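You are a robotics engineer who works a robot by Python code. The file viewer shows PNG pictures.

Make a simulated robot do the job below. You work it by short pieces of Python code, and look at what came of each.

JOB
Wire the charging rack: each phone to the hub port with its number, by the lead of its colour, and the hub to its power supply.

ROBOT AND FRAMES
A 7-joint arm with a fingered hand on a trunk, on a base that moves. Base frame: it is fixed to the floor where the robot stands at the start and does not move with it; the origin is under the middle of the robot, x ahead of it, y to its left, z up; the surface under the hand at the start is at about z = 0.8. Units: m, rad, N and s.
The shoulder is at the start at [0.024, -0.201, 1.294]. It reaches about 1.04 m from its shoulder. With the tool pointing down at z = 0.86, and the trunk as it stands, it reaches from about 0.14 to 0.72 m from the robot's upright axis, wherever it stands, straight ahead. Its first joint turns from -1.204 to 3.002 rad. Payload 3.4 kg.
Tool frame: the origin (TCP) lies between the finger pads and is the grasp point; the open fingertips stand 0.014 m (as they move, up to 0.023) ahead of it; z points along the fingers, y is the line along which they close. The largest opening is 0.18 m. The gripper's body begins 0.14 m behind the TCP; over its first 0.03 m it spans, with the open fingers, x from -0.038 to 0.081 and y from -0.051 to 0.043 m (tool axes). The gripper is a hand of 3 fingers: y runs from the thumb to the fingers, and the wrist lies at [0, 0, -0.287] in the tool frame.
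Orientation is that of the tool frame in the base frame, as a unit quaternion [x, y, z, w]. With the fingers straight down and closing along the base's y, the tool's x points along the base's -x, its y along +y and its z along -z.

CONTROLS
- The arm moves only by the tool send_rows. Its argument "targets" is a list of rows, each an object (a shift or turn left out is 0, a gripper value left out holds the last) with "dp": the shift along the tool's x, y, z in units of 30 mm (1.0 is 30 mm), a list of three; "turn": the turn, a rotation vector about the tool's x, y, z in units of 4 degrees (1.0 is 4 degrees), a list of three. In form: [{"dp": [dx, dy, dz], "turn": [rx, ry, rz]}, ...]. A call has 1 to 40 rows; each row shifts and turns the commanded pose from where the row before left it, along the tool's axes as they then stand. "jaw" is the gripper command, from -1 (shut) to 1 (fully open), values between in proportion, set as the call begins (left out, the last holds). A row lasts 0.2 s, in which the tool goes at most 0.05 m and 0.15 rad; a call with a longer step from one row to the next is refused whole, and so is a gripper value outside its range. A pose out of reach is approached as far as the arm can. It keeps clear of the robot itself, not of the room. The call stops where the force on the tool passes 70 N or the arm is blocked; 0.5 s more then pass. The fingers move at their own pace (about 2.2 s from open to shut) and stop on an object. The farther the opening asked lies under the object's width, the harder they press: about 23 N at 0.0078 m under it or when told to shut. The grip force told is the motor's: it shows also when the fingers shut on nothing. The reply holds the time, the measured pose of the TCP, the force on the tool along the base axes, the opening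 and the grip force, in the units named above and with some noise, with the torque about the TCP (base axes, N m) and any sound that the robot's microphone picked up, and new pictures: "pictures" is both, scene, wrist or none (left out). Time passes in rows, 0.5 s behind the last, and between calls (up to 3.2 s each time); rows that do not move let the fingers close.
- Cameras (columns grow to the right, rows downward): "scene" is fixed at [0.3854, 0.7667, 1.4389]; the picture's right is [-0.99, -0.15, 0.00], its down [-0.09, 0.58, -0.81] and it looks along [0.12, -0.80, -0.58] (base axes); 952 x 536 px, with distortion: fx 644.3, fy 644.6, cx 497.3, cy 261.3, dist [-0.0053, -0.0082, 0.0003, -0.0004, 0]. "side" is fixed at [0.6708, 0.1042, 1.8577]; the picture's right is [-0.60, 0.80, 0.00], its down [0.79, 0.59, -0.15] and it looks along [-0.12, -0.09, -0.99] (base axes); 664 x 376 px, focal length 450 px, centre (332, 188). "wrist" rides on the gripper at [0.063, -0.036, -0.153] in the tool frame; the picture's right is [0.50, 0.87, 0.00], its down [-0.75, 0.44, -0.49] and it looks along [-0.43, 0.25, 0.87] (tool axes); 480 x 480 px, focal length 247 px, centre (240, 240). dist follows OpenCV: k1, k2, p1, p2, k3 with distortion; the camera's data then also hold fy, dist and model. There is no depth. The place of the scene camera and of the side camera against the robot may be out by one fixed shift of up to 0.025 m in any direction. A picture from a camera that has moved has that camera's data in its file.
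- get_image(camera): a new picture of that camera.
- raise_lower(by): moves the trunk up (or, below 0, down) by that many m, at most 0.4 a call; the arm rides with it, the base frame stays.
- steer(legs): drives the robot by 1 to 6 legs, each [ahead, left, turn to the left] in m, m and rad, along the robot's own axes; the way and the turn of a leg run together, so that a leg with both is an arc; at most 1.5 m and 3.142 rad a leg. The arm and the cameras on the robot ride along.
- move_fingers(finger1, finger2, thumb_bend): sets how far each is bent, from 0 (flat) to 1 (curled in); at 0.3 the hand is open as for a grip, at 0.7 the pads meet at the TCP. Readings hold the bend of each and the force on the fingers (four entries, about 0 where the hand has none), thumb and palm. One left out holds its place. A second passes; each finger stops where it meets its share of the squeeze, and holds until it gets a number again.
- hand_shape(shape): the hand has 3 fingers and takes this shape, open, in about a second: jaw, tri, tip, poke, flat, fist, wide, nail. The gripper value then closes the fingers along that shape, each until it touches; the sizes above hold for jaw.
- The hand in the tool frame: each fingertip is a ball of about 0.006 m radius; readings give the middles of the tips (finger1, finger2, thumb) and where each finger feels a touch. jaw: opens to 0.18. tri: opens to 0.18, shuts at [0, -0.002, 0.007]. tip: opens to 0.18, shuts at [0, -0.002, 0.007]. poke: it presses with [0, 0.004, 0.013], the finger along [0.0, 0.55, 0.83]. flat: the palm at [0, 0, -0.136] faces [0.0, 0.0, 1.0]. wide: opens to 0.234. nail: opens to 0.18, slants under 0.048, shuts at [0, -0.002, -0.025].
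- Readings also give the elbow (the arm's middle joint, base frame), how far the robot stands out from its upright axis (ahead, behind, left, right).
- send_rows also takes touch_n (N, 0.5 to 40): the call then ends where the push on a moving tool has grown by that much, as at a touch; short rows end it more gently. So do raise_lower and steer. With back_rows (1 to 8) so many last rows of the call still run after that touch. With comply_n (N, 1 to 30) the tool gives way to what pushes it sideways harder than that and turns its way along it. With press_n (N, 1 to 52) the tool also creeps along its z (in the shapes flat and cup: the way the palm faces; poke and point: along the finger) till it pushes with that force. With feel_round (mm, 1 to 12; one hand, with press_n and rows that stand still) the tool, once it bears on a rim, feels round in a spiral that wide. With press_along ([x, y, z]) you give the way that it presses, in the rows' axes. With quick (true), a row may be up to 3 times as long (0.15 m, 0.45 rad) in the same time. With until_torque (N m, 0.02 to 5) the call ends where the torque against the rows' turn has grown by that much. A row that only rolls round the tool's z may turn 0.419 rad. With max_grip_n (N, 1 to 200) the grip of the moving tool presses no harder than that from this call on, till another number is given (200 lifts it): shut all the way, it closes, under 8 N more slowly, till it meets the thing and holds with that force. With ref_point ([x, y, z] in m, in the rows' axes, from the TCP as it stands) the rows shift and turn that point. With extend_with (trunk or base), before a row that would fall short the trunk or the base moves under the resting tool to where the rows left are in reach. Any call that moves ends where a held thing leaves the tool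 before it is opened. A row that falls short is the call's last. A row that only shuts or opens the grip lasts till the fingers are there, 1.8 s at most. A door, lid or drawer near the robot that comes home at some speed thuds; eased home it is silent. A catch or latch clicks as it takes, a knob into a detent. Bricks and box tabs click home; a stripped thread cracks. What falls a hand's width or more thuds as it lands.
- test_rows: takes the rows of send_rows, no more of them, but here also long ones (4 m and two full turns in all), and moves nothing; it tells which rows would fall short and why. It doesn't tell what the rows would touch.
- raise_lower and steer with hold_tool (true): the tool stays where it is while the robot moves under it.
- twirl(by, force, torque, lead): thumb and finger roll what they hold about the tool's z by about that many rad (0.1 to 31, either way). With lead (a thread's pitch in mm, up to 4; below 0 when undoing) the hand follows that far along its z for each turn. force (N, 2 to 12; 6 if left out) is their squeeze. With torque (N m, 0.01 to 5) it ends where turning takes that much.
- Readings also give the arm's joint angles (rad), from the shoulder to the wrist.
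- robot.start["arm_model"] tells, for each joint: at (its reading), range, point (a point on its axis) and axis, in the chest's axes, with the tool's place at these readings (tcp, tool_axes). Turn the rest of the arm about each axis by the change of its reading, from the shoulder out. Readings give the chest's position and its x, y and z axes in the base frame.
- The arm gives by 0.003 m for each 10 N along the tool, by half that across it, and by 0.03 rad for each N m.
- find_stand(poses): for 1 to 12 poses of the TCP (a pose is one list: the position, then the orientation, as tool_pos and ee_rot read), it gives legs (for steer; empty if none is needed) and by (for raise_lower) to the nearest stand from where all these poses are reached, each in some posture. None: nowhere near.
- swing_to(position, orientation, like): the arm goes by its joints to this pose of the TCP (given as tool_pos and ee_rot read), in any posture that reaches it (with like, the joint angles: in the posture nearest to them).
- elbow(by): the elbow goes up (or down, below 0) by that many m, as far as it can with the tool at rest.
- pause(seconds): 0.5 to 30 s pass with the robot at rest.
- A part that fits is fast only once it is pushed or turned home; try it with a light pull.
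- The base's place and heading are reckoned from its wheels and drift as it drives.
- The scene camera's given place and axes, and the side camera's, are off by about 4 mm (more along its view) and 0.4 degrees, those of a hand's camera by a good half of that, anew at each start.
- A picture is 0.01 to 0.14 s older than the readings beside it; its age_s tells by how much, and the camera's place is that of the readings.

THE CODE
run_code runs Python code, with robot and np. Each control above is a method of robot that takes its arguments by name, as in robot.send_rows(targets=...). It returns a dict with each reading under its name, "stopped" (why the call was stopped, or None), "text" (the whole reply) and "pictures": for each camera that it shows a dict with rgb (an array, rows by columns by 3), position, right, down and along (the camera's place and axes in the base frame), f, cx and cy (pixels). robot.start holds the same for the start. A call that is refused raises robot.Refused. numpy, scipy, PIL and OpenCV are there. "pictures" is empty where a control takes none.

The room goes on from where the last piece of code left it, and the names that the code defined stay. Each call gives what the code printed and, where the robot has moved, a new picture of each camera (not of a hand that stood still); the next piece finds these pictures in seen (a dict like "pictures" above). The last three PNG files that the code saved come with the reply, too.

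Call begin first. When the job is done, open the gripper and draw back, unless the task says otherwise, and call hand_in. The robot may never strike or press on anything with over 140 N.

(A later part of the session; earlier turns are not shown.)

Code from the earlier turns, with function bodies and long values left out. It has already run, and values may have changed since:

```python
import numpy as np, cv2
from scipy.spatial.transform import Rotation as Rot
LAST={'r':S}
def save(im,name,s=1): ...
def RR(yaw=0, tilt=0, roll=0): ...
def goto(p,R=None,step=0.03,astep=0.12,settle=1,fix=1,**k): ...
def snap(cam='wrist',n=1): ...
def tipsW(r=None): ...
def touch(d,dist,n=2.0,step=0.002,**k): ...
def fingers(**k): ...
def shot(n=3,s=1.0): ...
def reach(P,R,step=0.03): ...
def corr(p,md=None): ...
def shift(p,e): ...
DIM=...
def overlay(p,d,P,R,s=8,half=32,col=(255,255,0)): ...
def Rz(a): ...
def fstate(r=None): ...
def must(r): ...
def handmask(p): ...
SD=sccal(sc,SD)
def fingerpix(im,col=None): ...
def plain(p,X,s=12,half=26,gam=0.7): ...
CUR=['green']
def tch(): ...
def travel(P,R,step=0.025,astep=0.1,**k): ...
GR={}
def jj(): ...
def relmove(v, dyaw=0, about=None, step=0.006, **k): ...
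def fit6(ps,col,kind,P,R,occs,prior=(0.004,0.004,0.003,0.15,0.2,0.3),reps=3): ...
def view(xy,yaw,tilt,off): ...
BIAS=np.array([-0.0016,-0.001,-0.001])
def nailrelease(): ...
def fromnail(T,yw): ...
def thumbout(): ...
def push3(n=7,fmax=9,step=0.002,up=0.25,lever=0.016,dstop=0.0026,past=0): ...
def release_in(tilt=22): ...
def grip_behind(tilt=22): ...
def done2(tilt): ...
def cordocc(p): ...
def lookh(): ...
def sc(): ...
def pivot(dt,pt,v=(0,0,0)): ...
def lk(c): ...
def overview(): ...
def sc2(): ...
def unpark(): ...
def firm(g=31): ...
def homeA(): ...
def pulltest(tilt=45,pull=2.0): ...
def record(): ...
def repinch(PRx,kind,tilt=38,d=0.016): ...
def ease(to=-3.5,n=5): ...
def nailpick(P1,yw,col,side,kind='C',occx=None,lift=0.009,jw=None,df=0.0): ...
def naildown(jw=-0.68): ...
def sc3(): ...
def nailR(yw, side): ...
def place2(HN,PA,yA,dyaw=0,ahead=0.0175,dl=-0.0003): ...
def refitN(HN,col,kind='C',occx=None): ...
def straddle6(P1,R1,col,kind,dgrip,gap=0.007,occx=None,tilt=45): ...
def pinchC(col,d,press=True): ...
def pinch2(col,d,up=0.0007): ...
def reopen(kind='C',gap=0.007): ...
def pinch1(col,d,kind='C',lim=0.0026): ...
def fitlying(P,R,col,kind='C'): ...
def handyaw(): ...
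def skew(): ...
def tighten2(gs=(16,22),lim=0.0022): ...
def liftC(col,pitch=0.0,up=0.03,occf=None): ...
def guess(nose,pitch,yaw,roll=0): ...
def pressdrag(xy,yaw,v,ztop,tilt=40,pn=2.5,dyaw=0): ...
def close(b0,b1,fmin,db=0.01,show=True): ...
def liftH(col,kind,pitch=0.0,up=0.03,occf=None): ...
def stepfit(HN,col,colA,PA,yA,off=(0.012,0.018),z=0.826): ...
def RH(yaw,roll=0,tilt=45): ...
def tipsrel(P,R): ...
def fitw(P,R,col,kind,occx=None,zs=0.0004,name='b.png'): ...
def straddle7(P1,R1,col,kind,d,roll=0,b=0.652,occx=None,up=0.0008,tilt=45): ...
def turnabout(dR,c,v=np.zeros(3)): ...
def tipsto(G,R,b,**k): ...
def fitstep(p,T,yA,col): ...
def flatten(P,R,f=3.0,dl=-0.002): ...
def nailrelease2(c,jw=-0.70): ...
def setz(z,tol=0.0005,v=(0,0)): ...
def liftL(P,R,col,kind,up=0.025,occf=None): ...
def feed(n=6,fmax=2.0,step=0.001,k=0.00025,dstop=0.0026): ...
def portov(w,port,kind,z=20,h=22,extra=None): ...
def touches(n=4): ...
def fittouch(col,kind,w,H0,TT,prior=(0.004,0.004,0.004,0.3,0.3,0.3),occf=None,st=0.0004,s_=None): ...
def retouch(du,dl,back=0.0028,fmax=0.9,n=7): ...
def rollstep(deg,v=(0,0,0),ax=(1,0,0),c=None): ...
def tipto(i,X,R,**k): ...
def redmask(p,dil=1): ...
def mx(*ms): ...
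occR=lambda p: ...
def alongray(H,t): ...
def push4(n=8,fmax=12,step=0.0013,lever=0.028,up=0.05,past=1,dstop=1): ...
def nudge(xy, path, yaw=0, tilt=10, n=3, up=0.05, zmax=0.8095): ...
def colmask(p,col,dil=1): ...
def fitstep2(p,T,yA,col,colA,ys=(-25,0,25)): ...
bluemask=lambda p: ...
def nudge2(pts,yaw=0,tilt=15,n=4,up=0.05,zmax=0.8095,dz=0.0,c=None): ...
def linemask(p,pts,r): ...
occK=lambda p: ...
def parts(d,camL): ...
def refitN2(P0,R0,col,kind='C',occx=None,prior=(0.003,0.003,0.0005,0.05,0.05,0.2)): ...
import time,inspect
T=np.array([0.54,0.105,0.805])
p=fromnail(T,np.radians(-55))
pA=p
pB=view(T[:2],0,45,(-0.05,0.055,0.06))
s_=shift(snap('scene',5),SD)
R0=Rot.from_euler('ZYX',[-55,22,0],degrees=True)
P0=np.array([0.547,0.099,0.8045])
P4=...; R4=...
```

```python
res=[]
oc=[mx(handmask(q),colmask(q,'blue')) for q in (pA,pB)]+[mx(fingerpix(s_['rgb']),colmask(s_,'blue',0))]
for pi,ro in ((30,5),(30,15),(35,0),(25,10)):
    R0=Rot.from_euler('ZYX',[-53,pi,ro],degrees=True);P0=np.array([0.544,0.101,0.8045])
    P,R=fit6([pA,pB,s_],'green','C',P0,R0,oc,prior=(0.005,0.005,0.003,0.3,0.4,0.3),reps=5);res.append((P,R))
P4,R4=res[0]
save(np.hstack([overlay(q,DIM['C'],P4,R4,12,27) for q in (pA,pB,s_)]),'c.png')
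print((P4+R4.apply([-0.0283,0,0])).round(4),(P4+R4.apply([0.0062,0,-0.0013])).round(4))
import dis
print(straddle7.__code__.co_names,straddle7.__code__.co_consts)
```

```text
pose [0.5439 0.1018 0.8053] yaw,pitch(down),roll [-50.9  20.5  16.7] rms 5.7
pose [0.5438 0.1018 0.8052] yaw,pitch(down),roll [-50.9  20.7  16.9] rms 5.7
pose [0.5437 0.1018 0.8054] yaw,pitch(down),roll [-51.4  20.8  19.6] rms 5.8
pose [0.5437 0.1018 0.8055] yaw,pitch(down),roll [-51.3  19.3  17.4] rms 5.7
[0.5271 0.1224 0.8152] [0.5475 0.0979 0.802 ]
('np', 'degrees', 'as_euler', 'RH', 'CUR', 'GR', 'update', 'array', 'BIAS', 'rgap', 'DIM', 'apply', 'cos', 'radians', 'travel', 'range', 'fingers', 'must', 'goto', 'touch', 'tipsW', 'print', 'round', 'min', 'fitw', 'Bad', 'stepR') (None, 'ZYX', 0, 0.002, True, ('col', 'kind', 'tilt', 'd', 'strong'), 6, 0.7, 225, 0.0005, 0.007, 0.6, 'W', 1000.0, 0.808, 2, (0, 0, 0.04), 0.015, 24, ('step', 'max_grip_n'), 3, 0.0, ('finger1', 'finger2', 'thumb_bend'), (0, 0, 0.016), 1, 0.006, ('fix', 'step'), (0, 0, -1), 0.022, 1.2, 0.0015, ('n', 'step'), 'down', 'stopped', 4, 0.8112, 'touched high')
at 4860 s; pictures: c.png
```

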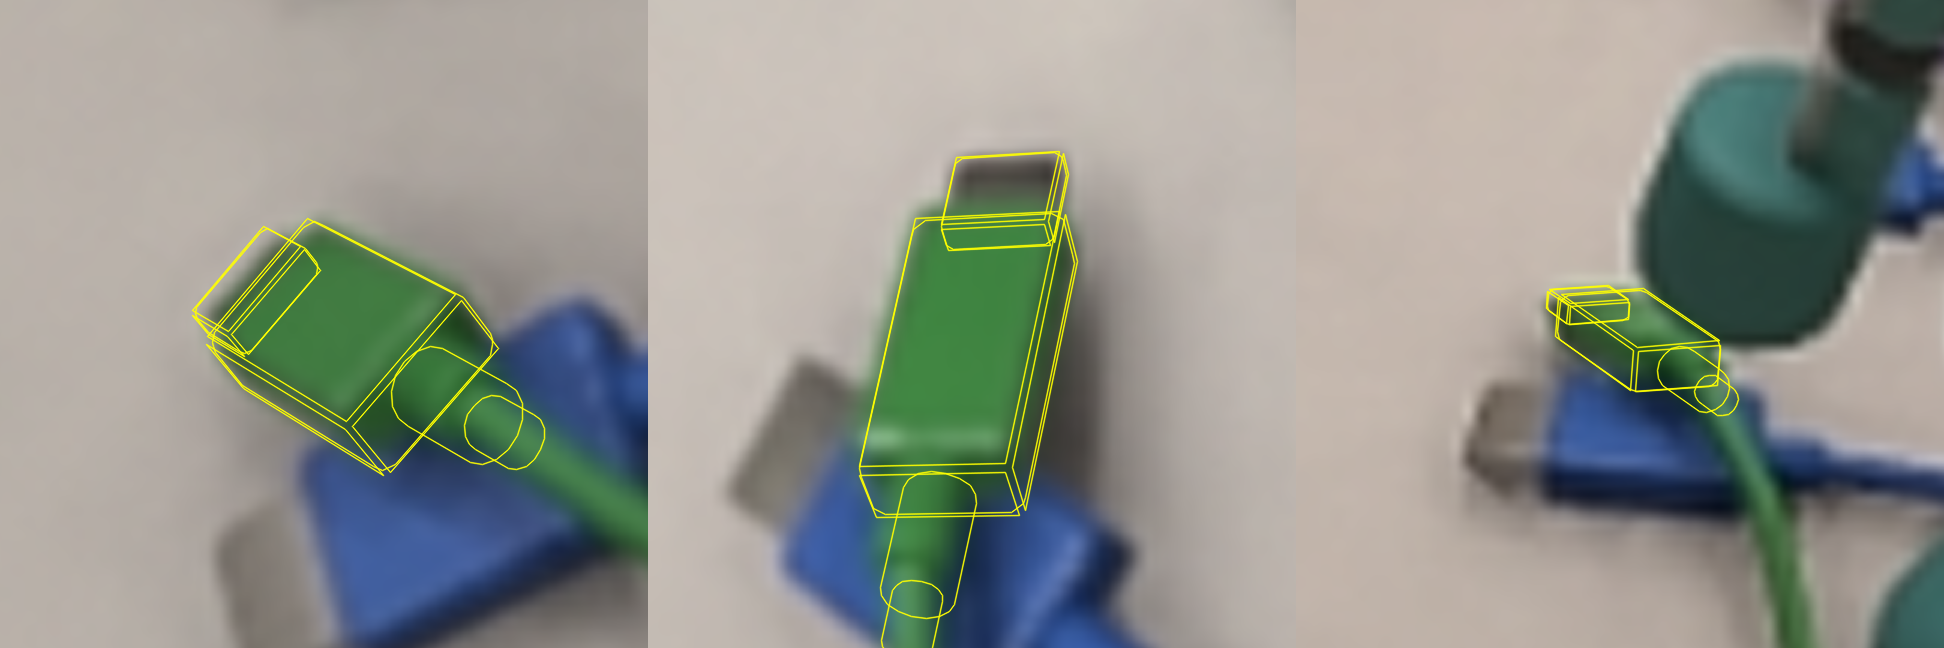

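```python
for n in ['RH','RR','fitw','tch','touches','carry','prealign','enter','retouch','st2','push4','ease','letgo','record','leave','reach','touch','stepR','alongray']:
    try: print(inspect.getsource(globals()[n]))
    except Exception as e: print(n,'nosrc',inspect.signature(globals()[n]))
print(BIAS,RR(0,36,-90).apply([0,0,1]),GR)
```

```text
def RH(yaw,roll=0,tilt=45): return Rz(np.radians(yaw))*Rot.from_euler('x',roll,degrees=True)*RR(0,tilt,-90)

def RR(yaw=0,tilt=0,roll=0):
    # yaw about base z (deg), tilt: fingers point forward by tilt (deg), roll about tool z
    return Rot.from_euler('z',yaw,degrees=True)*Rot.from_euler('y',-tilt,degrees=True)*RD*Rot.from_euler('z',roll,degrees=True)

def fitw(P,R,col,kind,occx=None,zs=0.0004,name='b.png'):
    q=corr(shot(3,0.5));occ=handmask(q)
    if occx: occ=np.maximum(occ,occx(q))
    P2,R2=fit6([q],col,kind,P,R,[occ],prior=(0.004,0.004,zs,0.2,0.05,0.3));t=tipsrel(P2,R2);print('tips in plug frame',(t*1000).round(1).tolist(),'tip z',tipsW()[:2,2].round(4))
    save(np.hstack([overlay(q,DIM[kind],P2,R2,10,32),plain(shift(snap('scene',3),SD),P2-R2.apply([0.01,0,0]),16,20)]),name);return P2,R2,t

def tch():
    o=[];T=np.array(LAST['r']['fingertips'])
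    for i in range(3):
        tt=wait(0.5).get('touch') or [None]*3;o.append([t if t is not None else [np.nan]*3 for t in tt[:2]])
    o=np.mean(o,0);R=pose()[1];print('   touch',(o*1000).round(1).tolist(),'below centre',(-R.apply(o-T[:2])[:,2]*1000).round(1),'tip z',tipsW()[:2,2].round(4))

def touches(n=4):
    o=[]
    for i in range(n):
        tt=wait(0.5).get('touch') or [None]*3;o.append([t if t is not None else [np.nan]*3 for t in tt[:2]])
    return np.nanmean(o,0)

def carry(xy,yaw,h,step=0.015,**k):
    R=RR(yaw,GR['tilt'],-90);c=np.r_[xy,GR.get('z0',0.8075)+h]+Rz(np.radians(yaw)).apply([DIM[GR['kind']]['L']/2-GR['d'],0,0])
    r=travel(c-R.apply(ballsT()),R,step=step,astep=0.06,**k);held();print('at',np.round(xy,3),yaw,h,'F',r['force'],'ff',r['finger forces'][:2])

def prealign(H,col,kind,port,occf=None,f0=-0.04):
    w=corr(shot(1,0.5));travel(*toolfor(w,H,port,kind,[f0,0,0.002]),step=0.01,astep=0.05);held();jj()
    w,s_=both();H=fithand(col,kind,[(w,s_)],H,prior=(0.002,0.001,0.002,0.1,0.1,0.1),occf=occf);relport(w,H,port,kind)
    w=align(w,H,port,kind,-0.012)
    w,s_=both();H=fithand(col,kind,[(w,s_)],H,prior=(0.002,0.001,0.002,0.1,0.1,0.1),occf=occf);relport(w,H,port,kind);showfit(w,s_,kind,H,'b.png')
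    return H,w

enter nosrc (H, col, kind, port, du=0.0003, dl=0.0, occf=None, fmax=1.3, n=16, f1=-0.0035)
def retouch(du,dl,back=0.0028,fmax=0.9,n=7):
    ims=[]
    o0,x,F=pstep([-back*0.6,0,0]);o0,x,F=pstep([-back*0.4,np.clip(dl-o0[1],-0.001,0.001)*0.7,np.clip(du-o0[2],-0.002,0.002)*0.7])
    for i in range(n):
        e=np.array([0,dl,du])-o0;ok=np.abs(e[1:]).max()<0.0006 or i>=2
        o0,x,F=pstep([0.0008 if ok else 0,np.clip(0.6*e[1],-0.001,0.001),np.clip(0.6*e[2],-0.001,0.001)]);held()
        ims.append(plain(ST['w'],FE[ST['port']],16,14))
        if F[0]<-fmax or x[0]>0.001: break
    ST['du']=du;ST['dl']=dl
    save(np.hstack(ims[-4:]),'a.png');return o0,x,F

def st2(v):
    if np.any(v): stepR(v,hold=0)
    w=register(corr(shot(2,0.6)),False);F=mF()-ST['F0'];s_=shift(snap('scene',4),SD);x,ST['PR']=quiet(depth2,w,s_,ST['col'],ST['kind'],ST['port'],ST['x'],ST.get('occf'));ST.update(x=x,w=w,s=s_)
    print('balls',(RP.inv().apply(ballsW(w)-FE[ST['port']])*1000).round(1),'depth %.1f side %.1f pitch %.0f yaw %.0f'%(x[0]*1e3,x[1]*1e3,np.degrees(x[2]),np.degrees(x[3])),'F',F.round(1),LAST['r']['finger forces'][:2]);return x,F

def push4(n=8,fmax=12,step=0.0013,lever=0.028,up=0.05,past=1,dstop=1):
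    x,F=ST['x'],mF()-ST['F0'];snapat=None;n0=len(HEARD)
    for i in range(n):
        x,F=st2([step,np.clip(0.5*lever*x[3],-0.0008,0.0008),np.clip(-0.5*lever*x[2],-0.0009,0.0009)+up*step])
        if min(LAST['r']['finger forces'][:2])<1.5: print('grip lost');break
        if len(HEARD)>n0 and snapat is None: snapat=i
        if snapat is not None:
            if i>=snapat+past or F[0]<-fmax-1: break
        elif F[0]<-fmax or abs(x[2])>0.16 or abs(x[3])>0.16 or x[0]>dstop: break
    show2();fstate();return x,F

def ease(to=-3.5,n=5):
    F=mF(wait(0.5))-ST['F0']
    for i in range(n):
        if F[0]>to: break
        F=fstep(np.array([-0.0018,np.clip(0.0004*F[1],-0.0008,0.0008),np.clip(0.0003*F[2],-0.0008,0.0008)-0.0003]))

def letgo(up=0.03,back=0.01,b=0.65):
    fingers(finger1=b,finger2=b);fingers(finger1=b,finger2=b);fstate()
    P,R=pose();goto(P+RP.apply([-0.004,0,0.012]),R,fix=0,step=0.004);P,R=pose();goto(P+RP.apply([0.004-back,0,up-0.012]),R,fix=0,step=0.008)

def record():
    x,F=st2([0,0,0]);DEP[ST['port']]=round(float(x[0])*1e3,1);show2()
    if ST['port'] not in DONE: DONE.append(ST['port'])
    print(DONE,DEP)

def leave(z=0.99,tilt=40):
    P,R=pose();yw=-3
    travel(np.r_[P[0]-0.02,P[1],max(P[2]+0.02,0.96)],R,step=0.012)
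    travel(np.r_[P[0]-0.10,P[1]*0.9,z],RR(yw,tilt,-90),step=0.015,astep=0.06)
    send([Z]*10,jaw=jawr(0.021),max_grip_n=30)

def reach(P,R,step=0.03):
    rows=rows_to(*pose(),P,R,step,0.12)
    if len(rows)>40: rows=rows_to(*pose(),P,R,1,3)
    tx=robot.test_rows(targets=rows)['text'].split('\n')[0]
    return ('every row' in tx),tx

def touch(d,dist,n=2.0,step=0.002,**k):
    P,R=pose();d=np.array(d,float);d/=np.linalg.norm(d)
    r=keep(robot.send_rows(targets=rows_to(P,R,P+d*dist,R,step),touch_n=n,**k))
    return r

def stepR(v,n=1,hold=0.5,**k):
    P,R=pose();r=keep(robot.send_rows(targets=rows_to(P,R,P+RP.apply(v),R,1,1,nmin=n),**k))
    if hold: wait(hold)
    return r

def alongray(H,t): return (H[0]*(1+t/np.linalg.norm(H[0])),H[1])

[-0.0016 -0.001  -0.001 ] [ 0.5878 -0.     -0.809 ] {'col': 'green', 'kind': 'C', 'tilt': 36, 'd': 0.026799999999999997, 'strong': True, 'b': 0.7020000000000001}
at 4860 s; pictures: none, as the robot has not moved
```

```python
yw=-51;tilt=24;Rg=RH(yw,4,tilt);G=P4+R4.apply([-0.0283,0,0]);CUR[0]='green';GR.update(col='green',kind='C',tilt=44,d=0.0265,strong=True)
tm=np.array([0,0.0075,0.007])
print(reach(G-Rg.apply(tm),Rg))
travel(G+[0,0,0.07]-Rg.apply(tm),Rg,step=0.015,max_grip_n=24)
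for i in range(3): fingers(finger1=0.666,finger2=0.666,thumb_bend=0.0)
fstate();print(tipsW().round(4));jj()
s_=shift(snap('scene',3),SD);sd=snap('side',3)
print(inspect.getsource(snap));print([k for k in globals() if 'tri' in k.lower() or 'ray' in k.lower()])
```

```text
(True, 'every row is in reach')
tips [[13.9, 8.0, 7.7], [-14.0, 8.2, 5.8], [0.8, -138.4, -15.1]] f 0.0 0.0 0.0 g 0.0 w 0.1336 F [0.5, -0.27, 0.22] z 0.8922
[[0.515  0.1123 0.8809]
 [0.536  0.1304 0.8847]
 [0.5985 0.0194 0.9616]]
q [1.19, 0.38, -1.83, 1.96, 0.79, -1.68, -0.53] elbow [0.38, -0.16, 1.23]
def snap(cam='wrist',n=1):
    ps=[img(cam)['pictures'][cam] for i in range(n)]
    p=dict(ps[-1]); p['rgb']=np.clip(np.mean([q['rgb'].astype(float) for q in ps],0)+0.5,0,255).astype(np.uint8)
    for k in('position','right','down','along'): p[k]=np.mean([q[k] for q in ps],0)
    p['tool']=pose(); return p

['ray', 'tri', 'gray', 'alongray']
at 4866 s; pictures: scene, wrist, side
```

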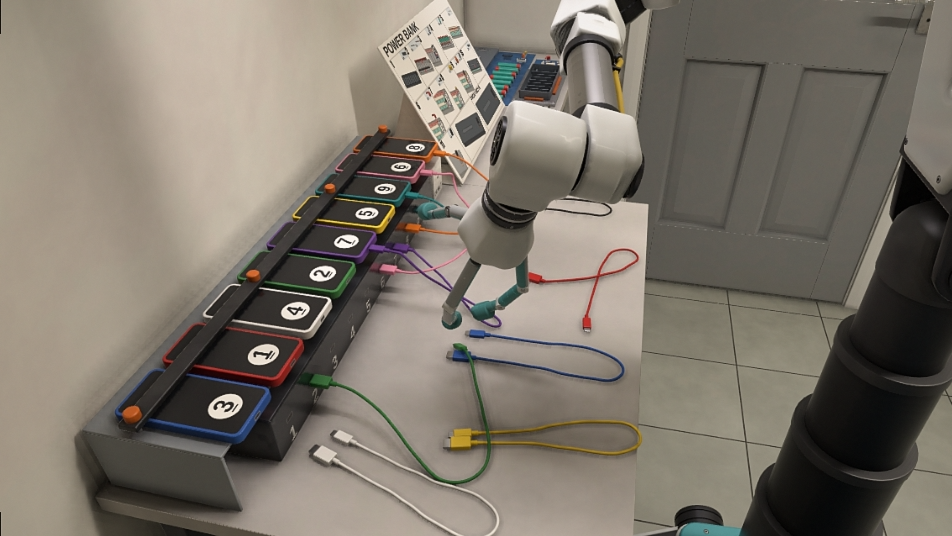

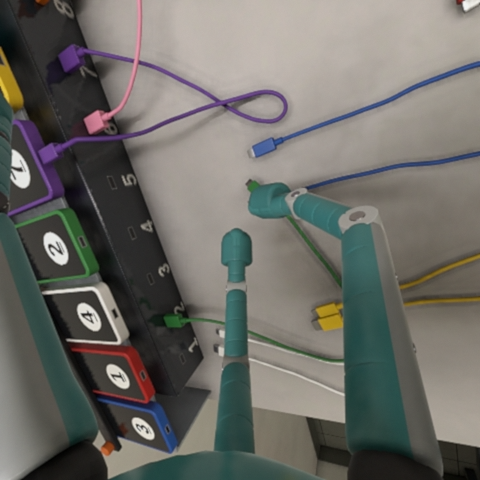

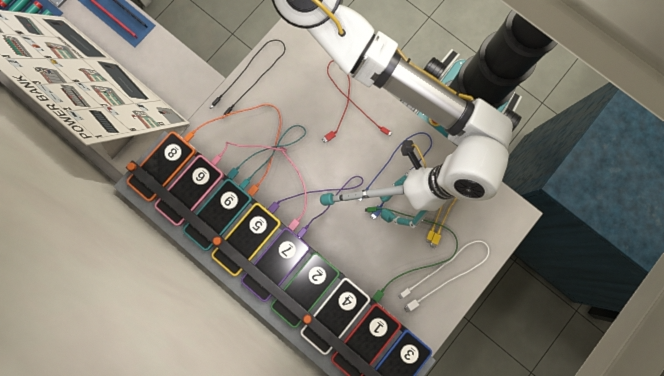

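```python
def tmid(): return np.array(LAST['r']['fingertips'])[:2].mean(0)+BIAS*0.6
def fitp(P,R,col,occx,prior=(0.003,0.003,0.0004,0.05,0.03,0.1),name='b.png'):
    q=corr(shot(3,0.5));occ=mx(handmask(q),occx(q))
    P2,R2=fit6([q],col,'C',P,R,[occ],prior=prior);t=tipsrel(P2,R2);print('tips in plug frame',(t*1000).round(1).tolist(),'tip z',tipsW()[:2,2].round(4))
    save(np.hstack([overlay(q,DIM['C'],P2,R2,10,32),plain(q,P2-R2.apply([0.008,0,0]),10,32),plain(shift(snap('scene',3),SD),P2-R2.apply([0.01,0,0]),16,20)]),name);return P2,R2,t
ob=lambda p:colmask(p,'blue')
G=P4+R4.apply([-0.0283,0,0])
must(goto(G+[0,0,0.016]-Rg.apply(tmid()),Rg,fix=1,step=0.006))
P5,R5,t=fitp(P4,R4,'green',ob);print((G-(tipsW()[:2].mean(0)+Rg.apply(BIAS*0.6))).round(4))
```

```text
pose [0.5435 0.1007 0.8046] yaw,pitch(down),roll [-50.6  20.7  16.7] rms 3.5
tips in plug frame [[-33.2, -8.6, 17.0], [-35.1, 18.8, 12.0]] tip z [0.8284 0.8321]
[-0.      0.0008 -0.0159]
at 4869 s; pictures: scene, wrist, side, b.png
```

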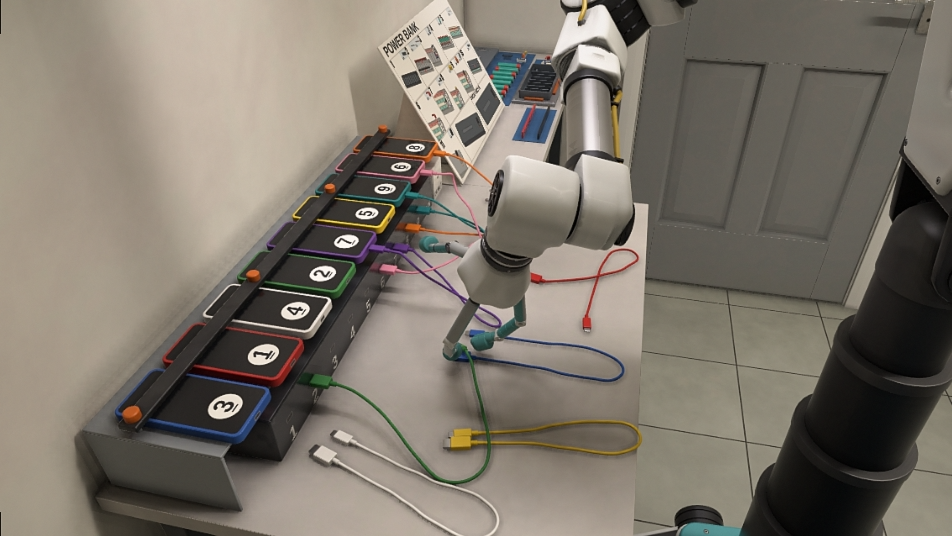

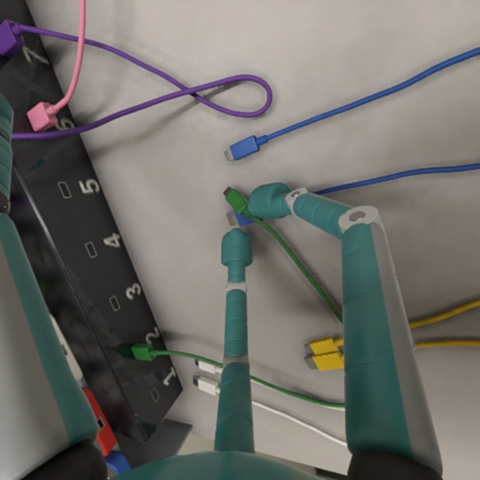

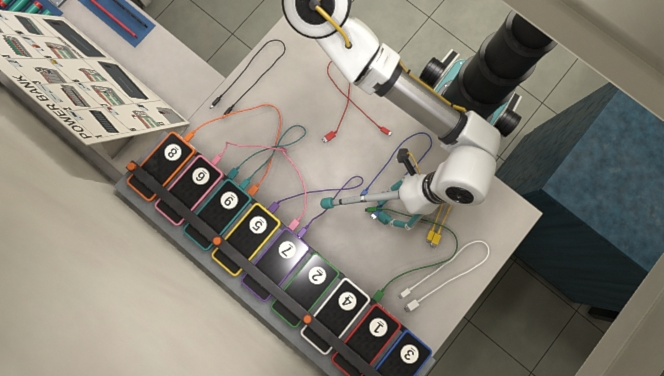

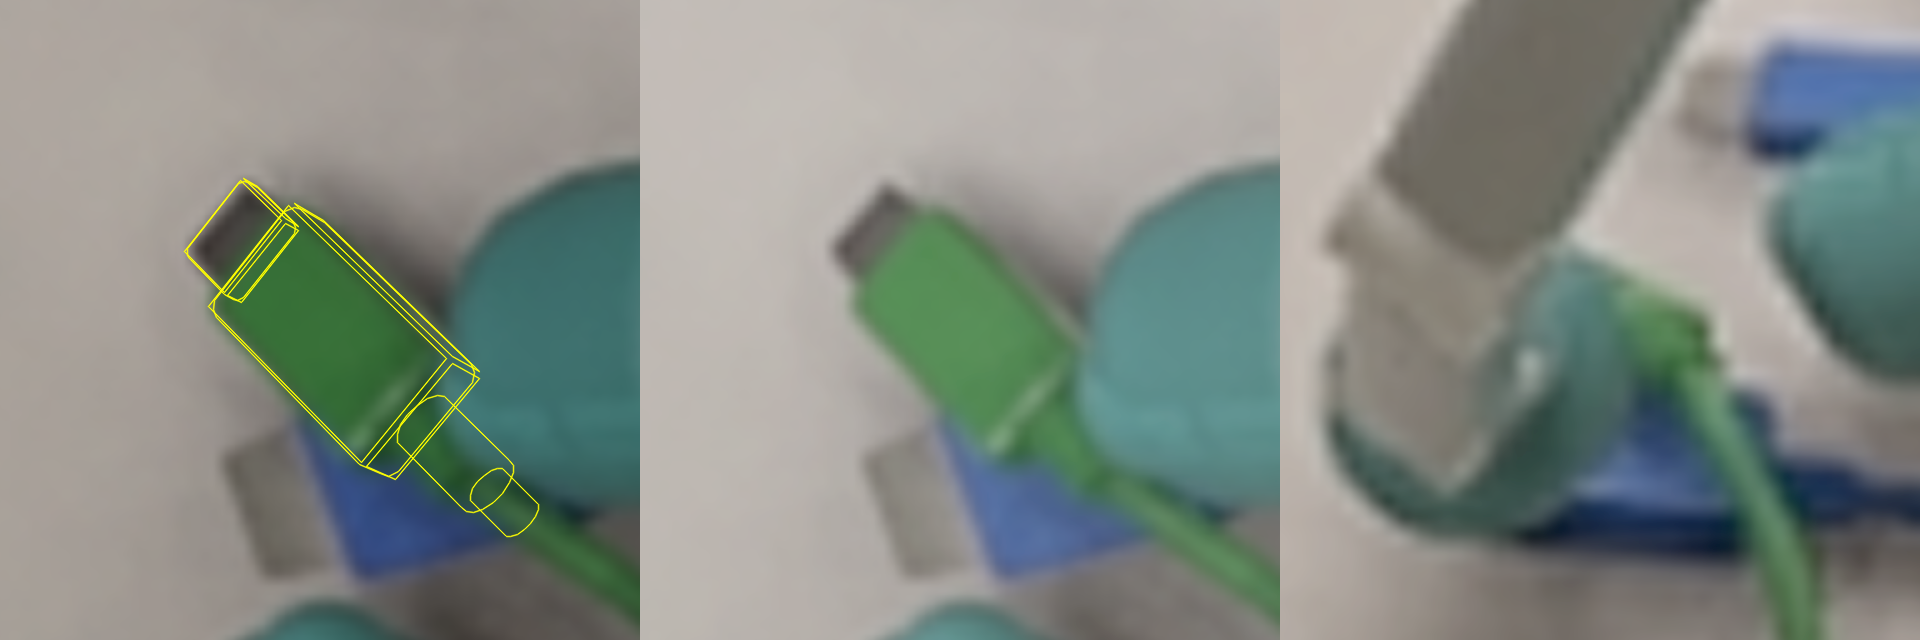

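```python
r=touch([-0.0006,-0.0005,-0.017],0.017,n=1.0,step=0.0015);print(r['stopped'],tipsW()[:2,2].round(4));fstate()
P5,R5,t=fitp(P5,R5,'green',ob)
```

```text
None [0.8118 0.8155]
tips [[13.9, 8.0, 7.7], [-14.0, 8.2, 5.8], [0.8, -138.4, -15.1]] f 0.0 0.3 0.0 g 0.5 w 0.1336 F [-1.1, 0.5, -0.1] z 0.8231
pose [0.5439 0.0986 0.8037] yaw,pitch(down),roll [-52.3  21.4  16. ] rms 3.2
tips in plug frame [[-29.2, -15.1, 2.4], [-31.9, 12.3, -2.5]] tip z [0.8117 0.8154]
at 4873 s; pictures: scene, wrist, side, b.png
```

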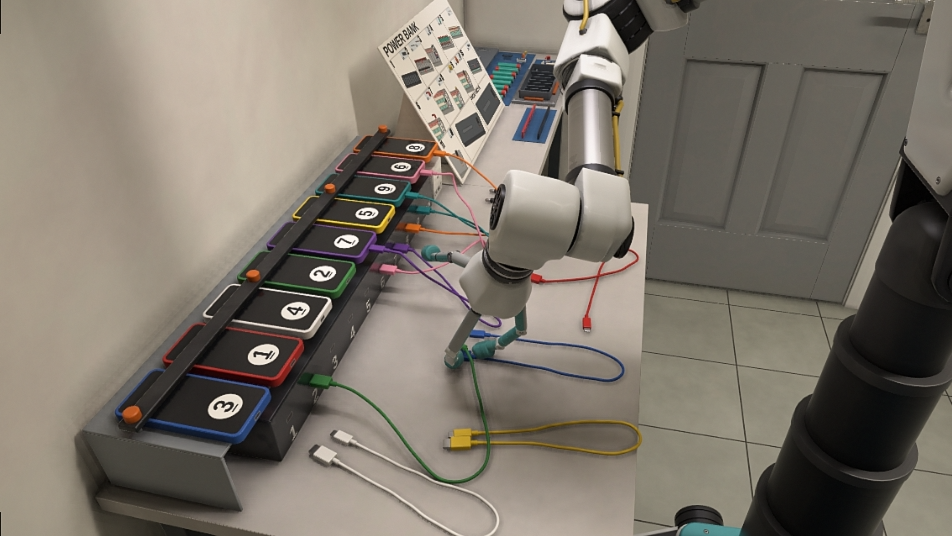

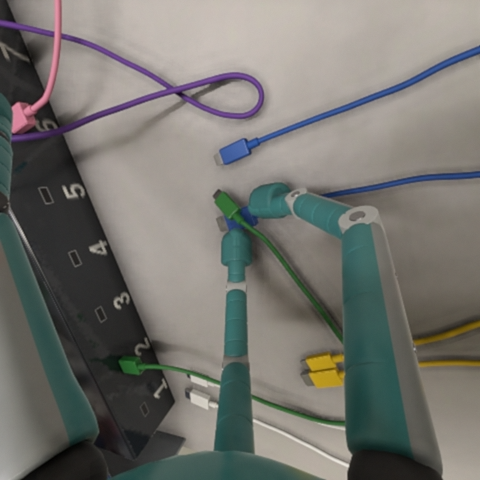

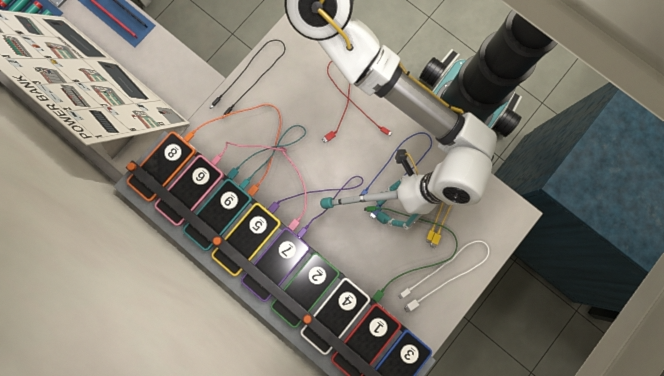

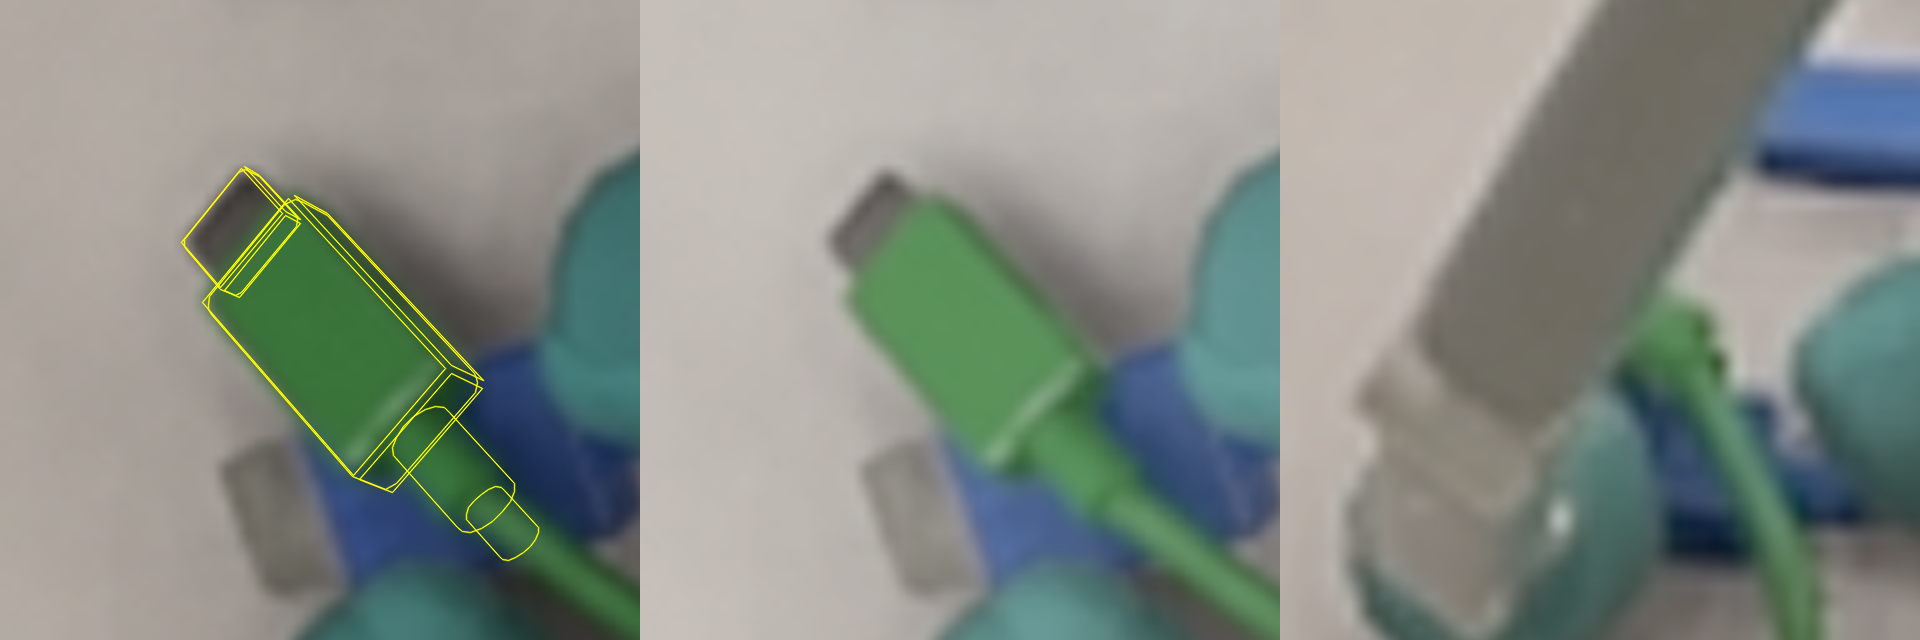

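```python
relmove(Rz(np.radians(-52)).apply([0.0022,0.0008,0.0003]));fstate()
P5,R5,t=fitp(P5+[0,0,0.0008],R5,'green',ob)
```

```text
tips [[13.9, 8.0, 7.7], [-14.0, 8.2, 5.8], [0.8, -138.4, -15.1]] f 0.0 0.1 0.1 g 0.5 w 0.1336 F [-0.3, -1.5, 0.3] z 0.8238
pose [0.5436 0.0971 0.8037] yaw,pitch(down),roll [-53.2  21.6  15.7] rms 2.8
tips in plug frame [[-27.2, -12.6, 3.4], [-30.3, 14.7, -1.6]] tip z [0.8126 0.8163]
at 4874 s; pictures: scene, wrist, side, b.png
```

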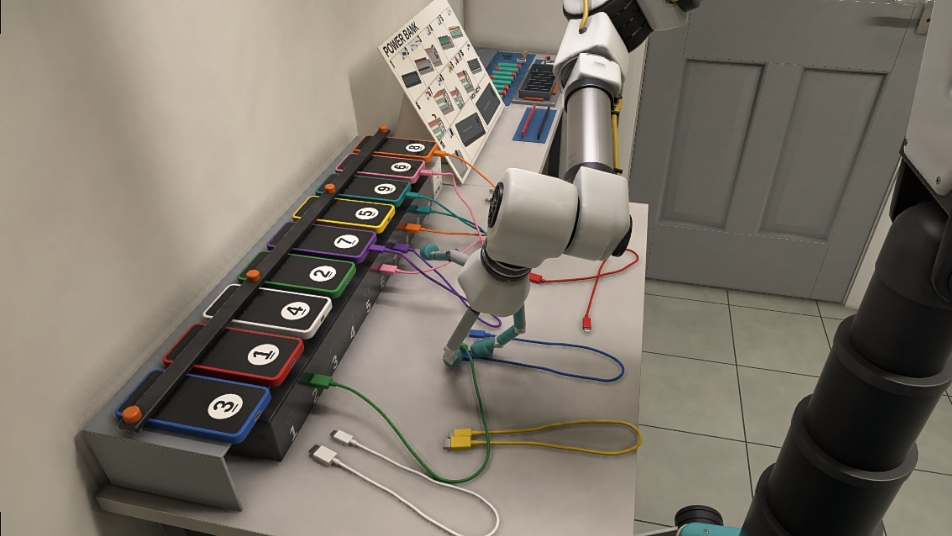

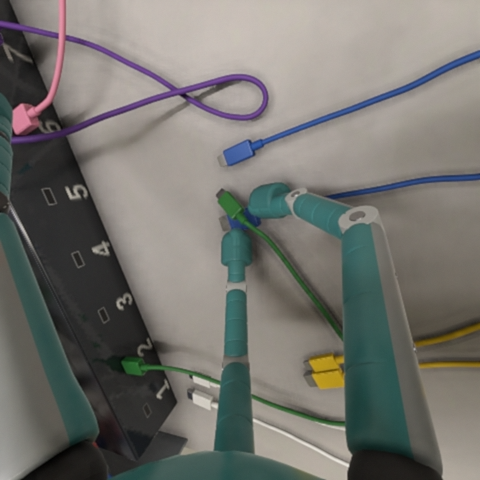

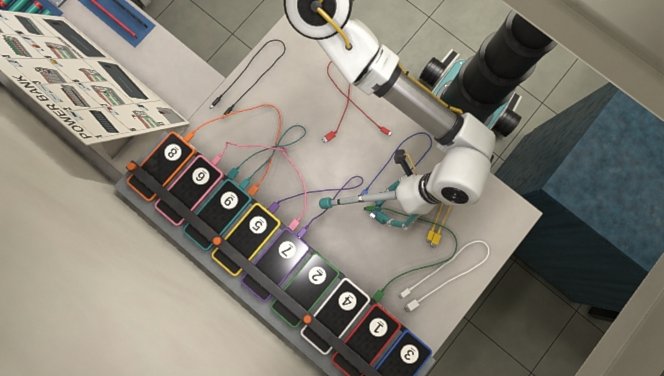

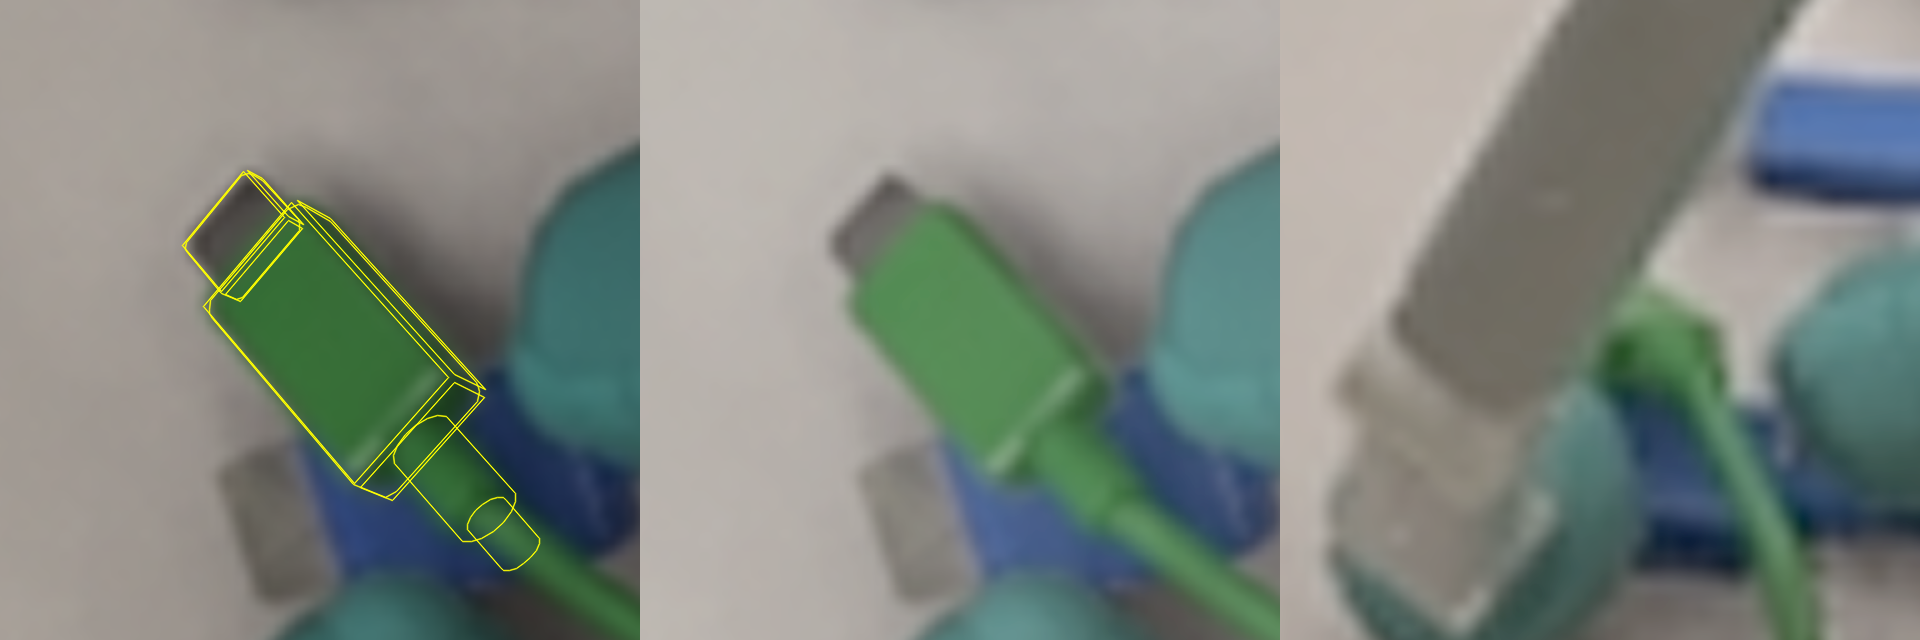

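```python
relmove(Rz(np.radians(-52)).apply([0.0003,-0.0008,-0.0004]))
q=corr(shot(2,0.5));ims=[plain(q,P5-R5.apply([0.015,0,0]),8,30)]
for b in (0.678,0.686,0.694,0.702):
    ok=close(b,b,3.2);ims.append(plain(corr(shot(1,0.3)),P5-R5.apply([0.015,0,0]),8,30))
    if ok: break
tch();save(np.hstack(ims[-4:]),'a.png')
```

```text
0.678 [[11.5, 6.5, 7.3], [-10.6, 7.2, 8.8]] [0.1, 0.0] [0.67, 0.67] [0.8131 0.813 ]
Traceback (most recent call last):
  File "code485", line 4, in <module>
    ok=close(b,b,3.2);ims.append(plain(corr(shot(1,0.3)),P5-R5.apply([0.015,0,0]),8,30))
                                            ~~~~^^^^^^^
  File "code16", line 4, in shot
    r=wait(s); p=snap('wrist',n); p['r']={k:v for k,v in r.items() if k not in('pictures','text')}; return p
  File "code16", line 2, in wait
    def wait(s=1.0): return keep(robot.pause(seconds=s))
                                 ~~~~~~~~~~~^^^^^^^^^^^
Refused: 0.3 is not a number from 0.5 to 30
at 4877 s; pictures: scene, wrist, side
```

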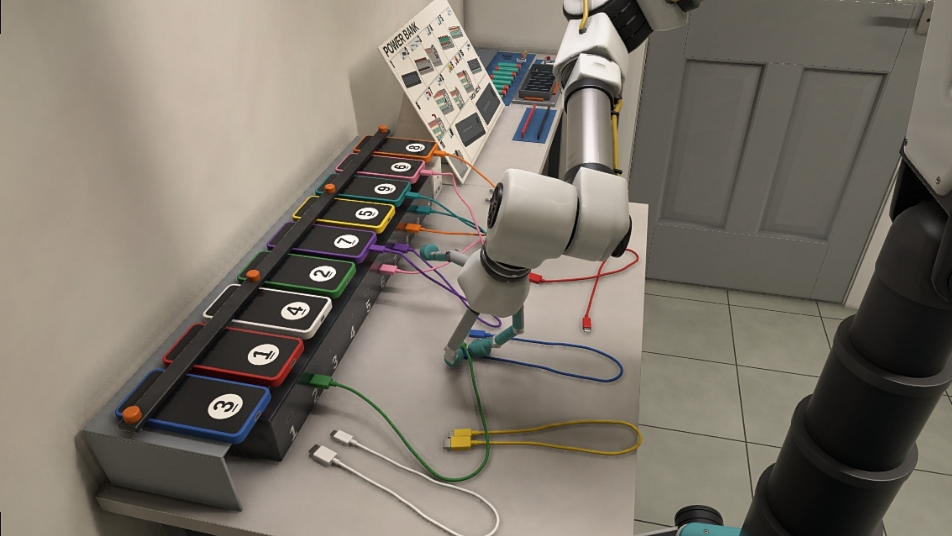

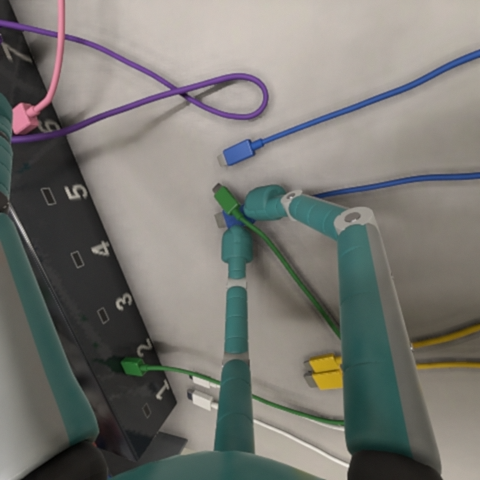

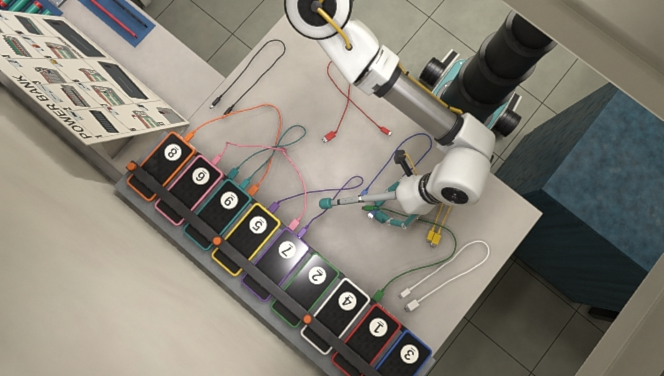

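```python
P5,R5,t=fitp(P5+[0.002,-0.003,0.0008],R5,'green',ob,prior=(0.004,0.004,0.0005,0.1,0.05,0.15));fstate()
```

```text
pose [0.5442 0.0937 0.8042] yaw,pitch(down),roll [-55.6  22.8  15. ] rms 2.6
tips in plug frame [[-27.9, -9.7, 1.3], [-29.4, 11.5, -5.1]] tip z [0.8131 0.813 ]
tips [[11.5, 6.5, 7.3], [-10.6, 7.2, 8.8], [0.8, -138.4, -15.1]] f 0.0 0.0 0.0 g 0.5 w 0.1314 F [-0.05, -0.21, 0.01] z 0.8232
at 4877 s; pictures: scene, wrist, side, b.png
```

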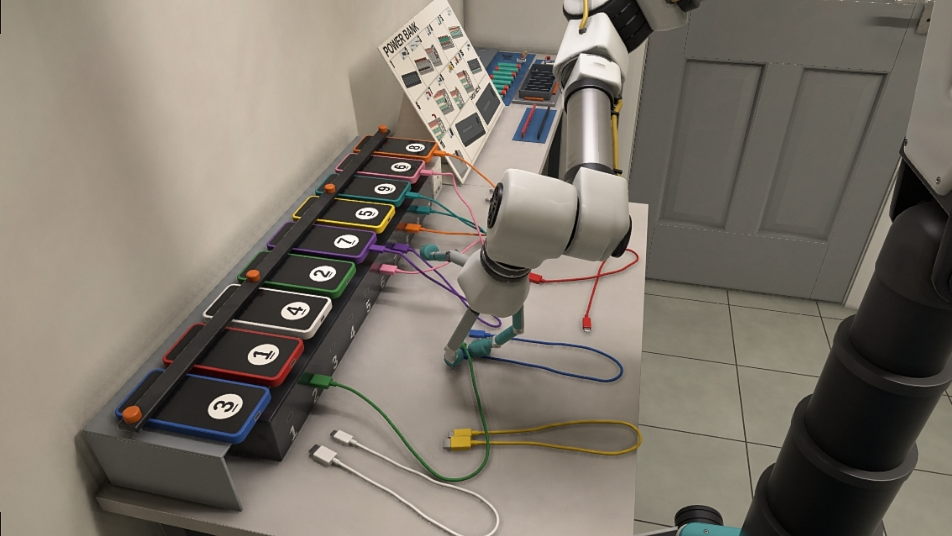

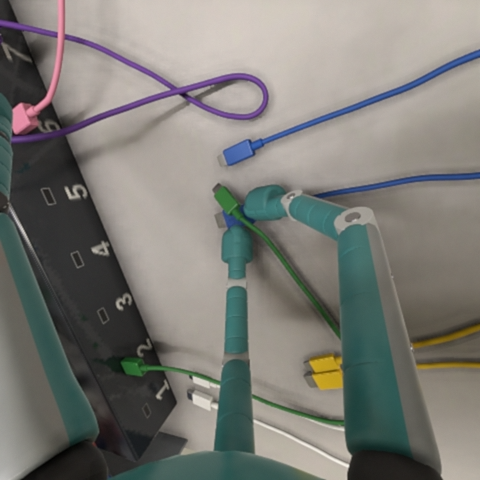

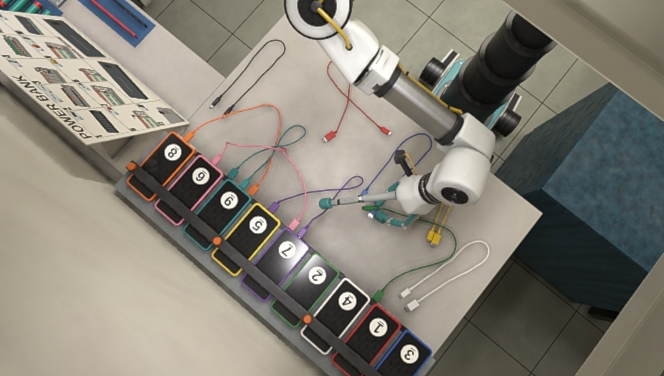

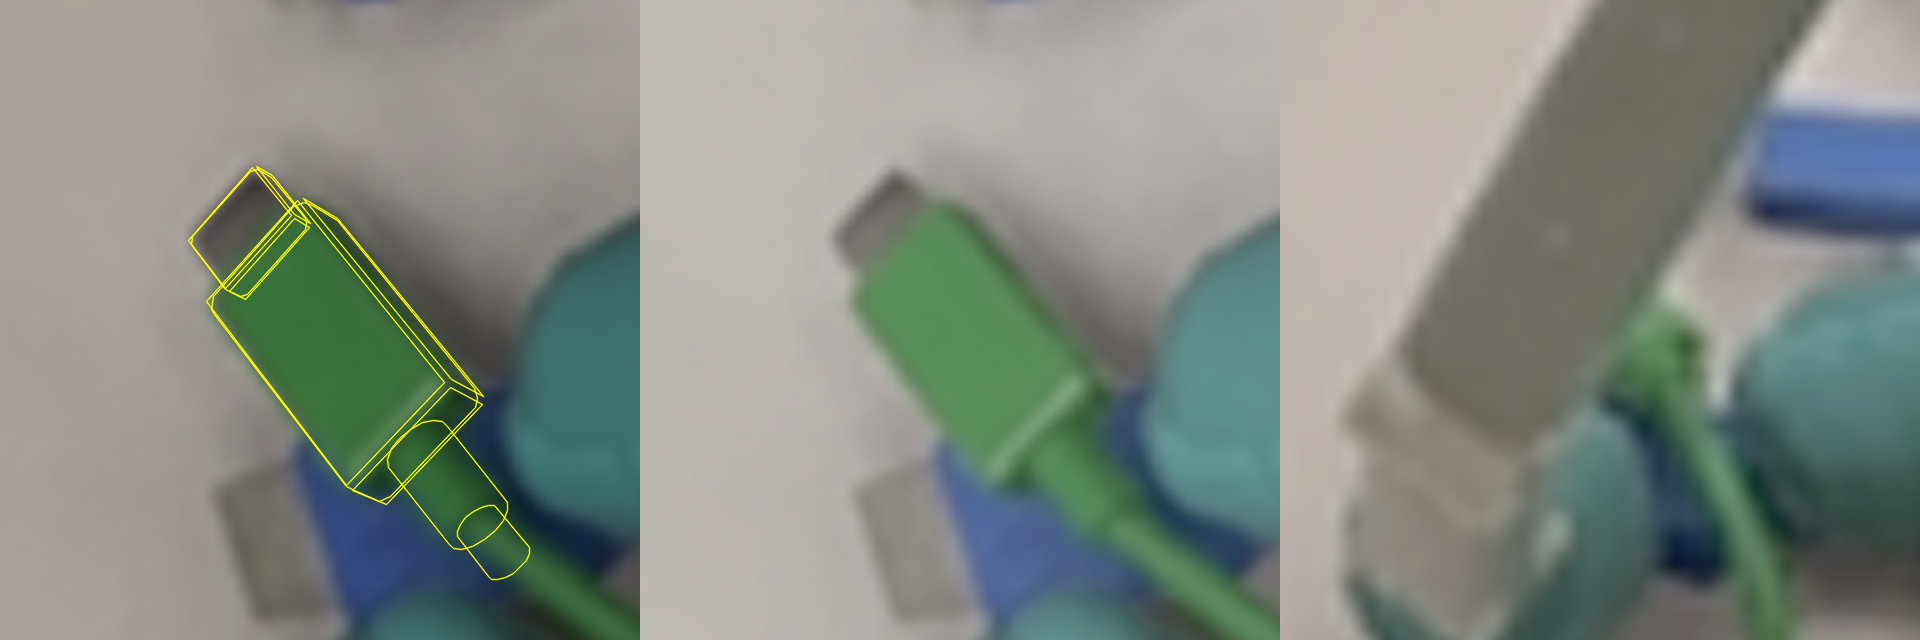

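```python
relmove(Rz(np.radians(-54)).apply([0.0012,-0.0007,0.0013]))
P5,R5,t=fitp(P5+[0.0,0,0.0004],R5,'green',ob,prior=(0.004,0.004,0.0005,0.1,0.05,0.15));fstate()
m=t.mean(0)*1000
if abs(m[0]+28)<1.5 and abs(m[1])<1.5 and abs(m[2]+0.7)<1.5:
    ims=[]
    for b in (0.686,0.694,0.702):
        ok=close(b,b,3.2);ims.append(plain(corr(shot(1,0.5)),P5-R5.apply([0.015,0,0]),10,30))
        if ok: break
    tch();save(np.hstack(ims[-4:]),'a.png')
```

```text
pose [0.5447 0.0924 0.804 ] yaw,pitch(down),roll [-55.2  23.1  15.9] rms 2.5
tips in plug frame [[-29.5, -9.9, 1.9], [-30.4, 11.3, -4.6]] tip z [0.8139 0.8139]
tips [[11.6, 7.1, 7.1], [-10.6, 7.2, 8.8], [0.8, -138.4, -15.1]] f 0.0 0.1 0.0 g 0.1 w 0.1315 F [-0.11, 0.08, -0.25] z 0.8241
at 4878 s; pictures: scene, wrist, side, b.png
```

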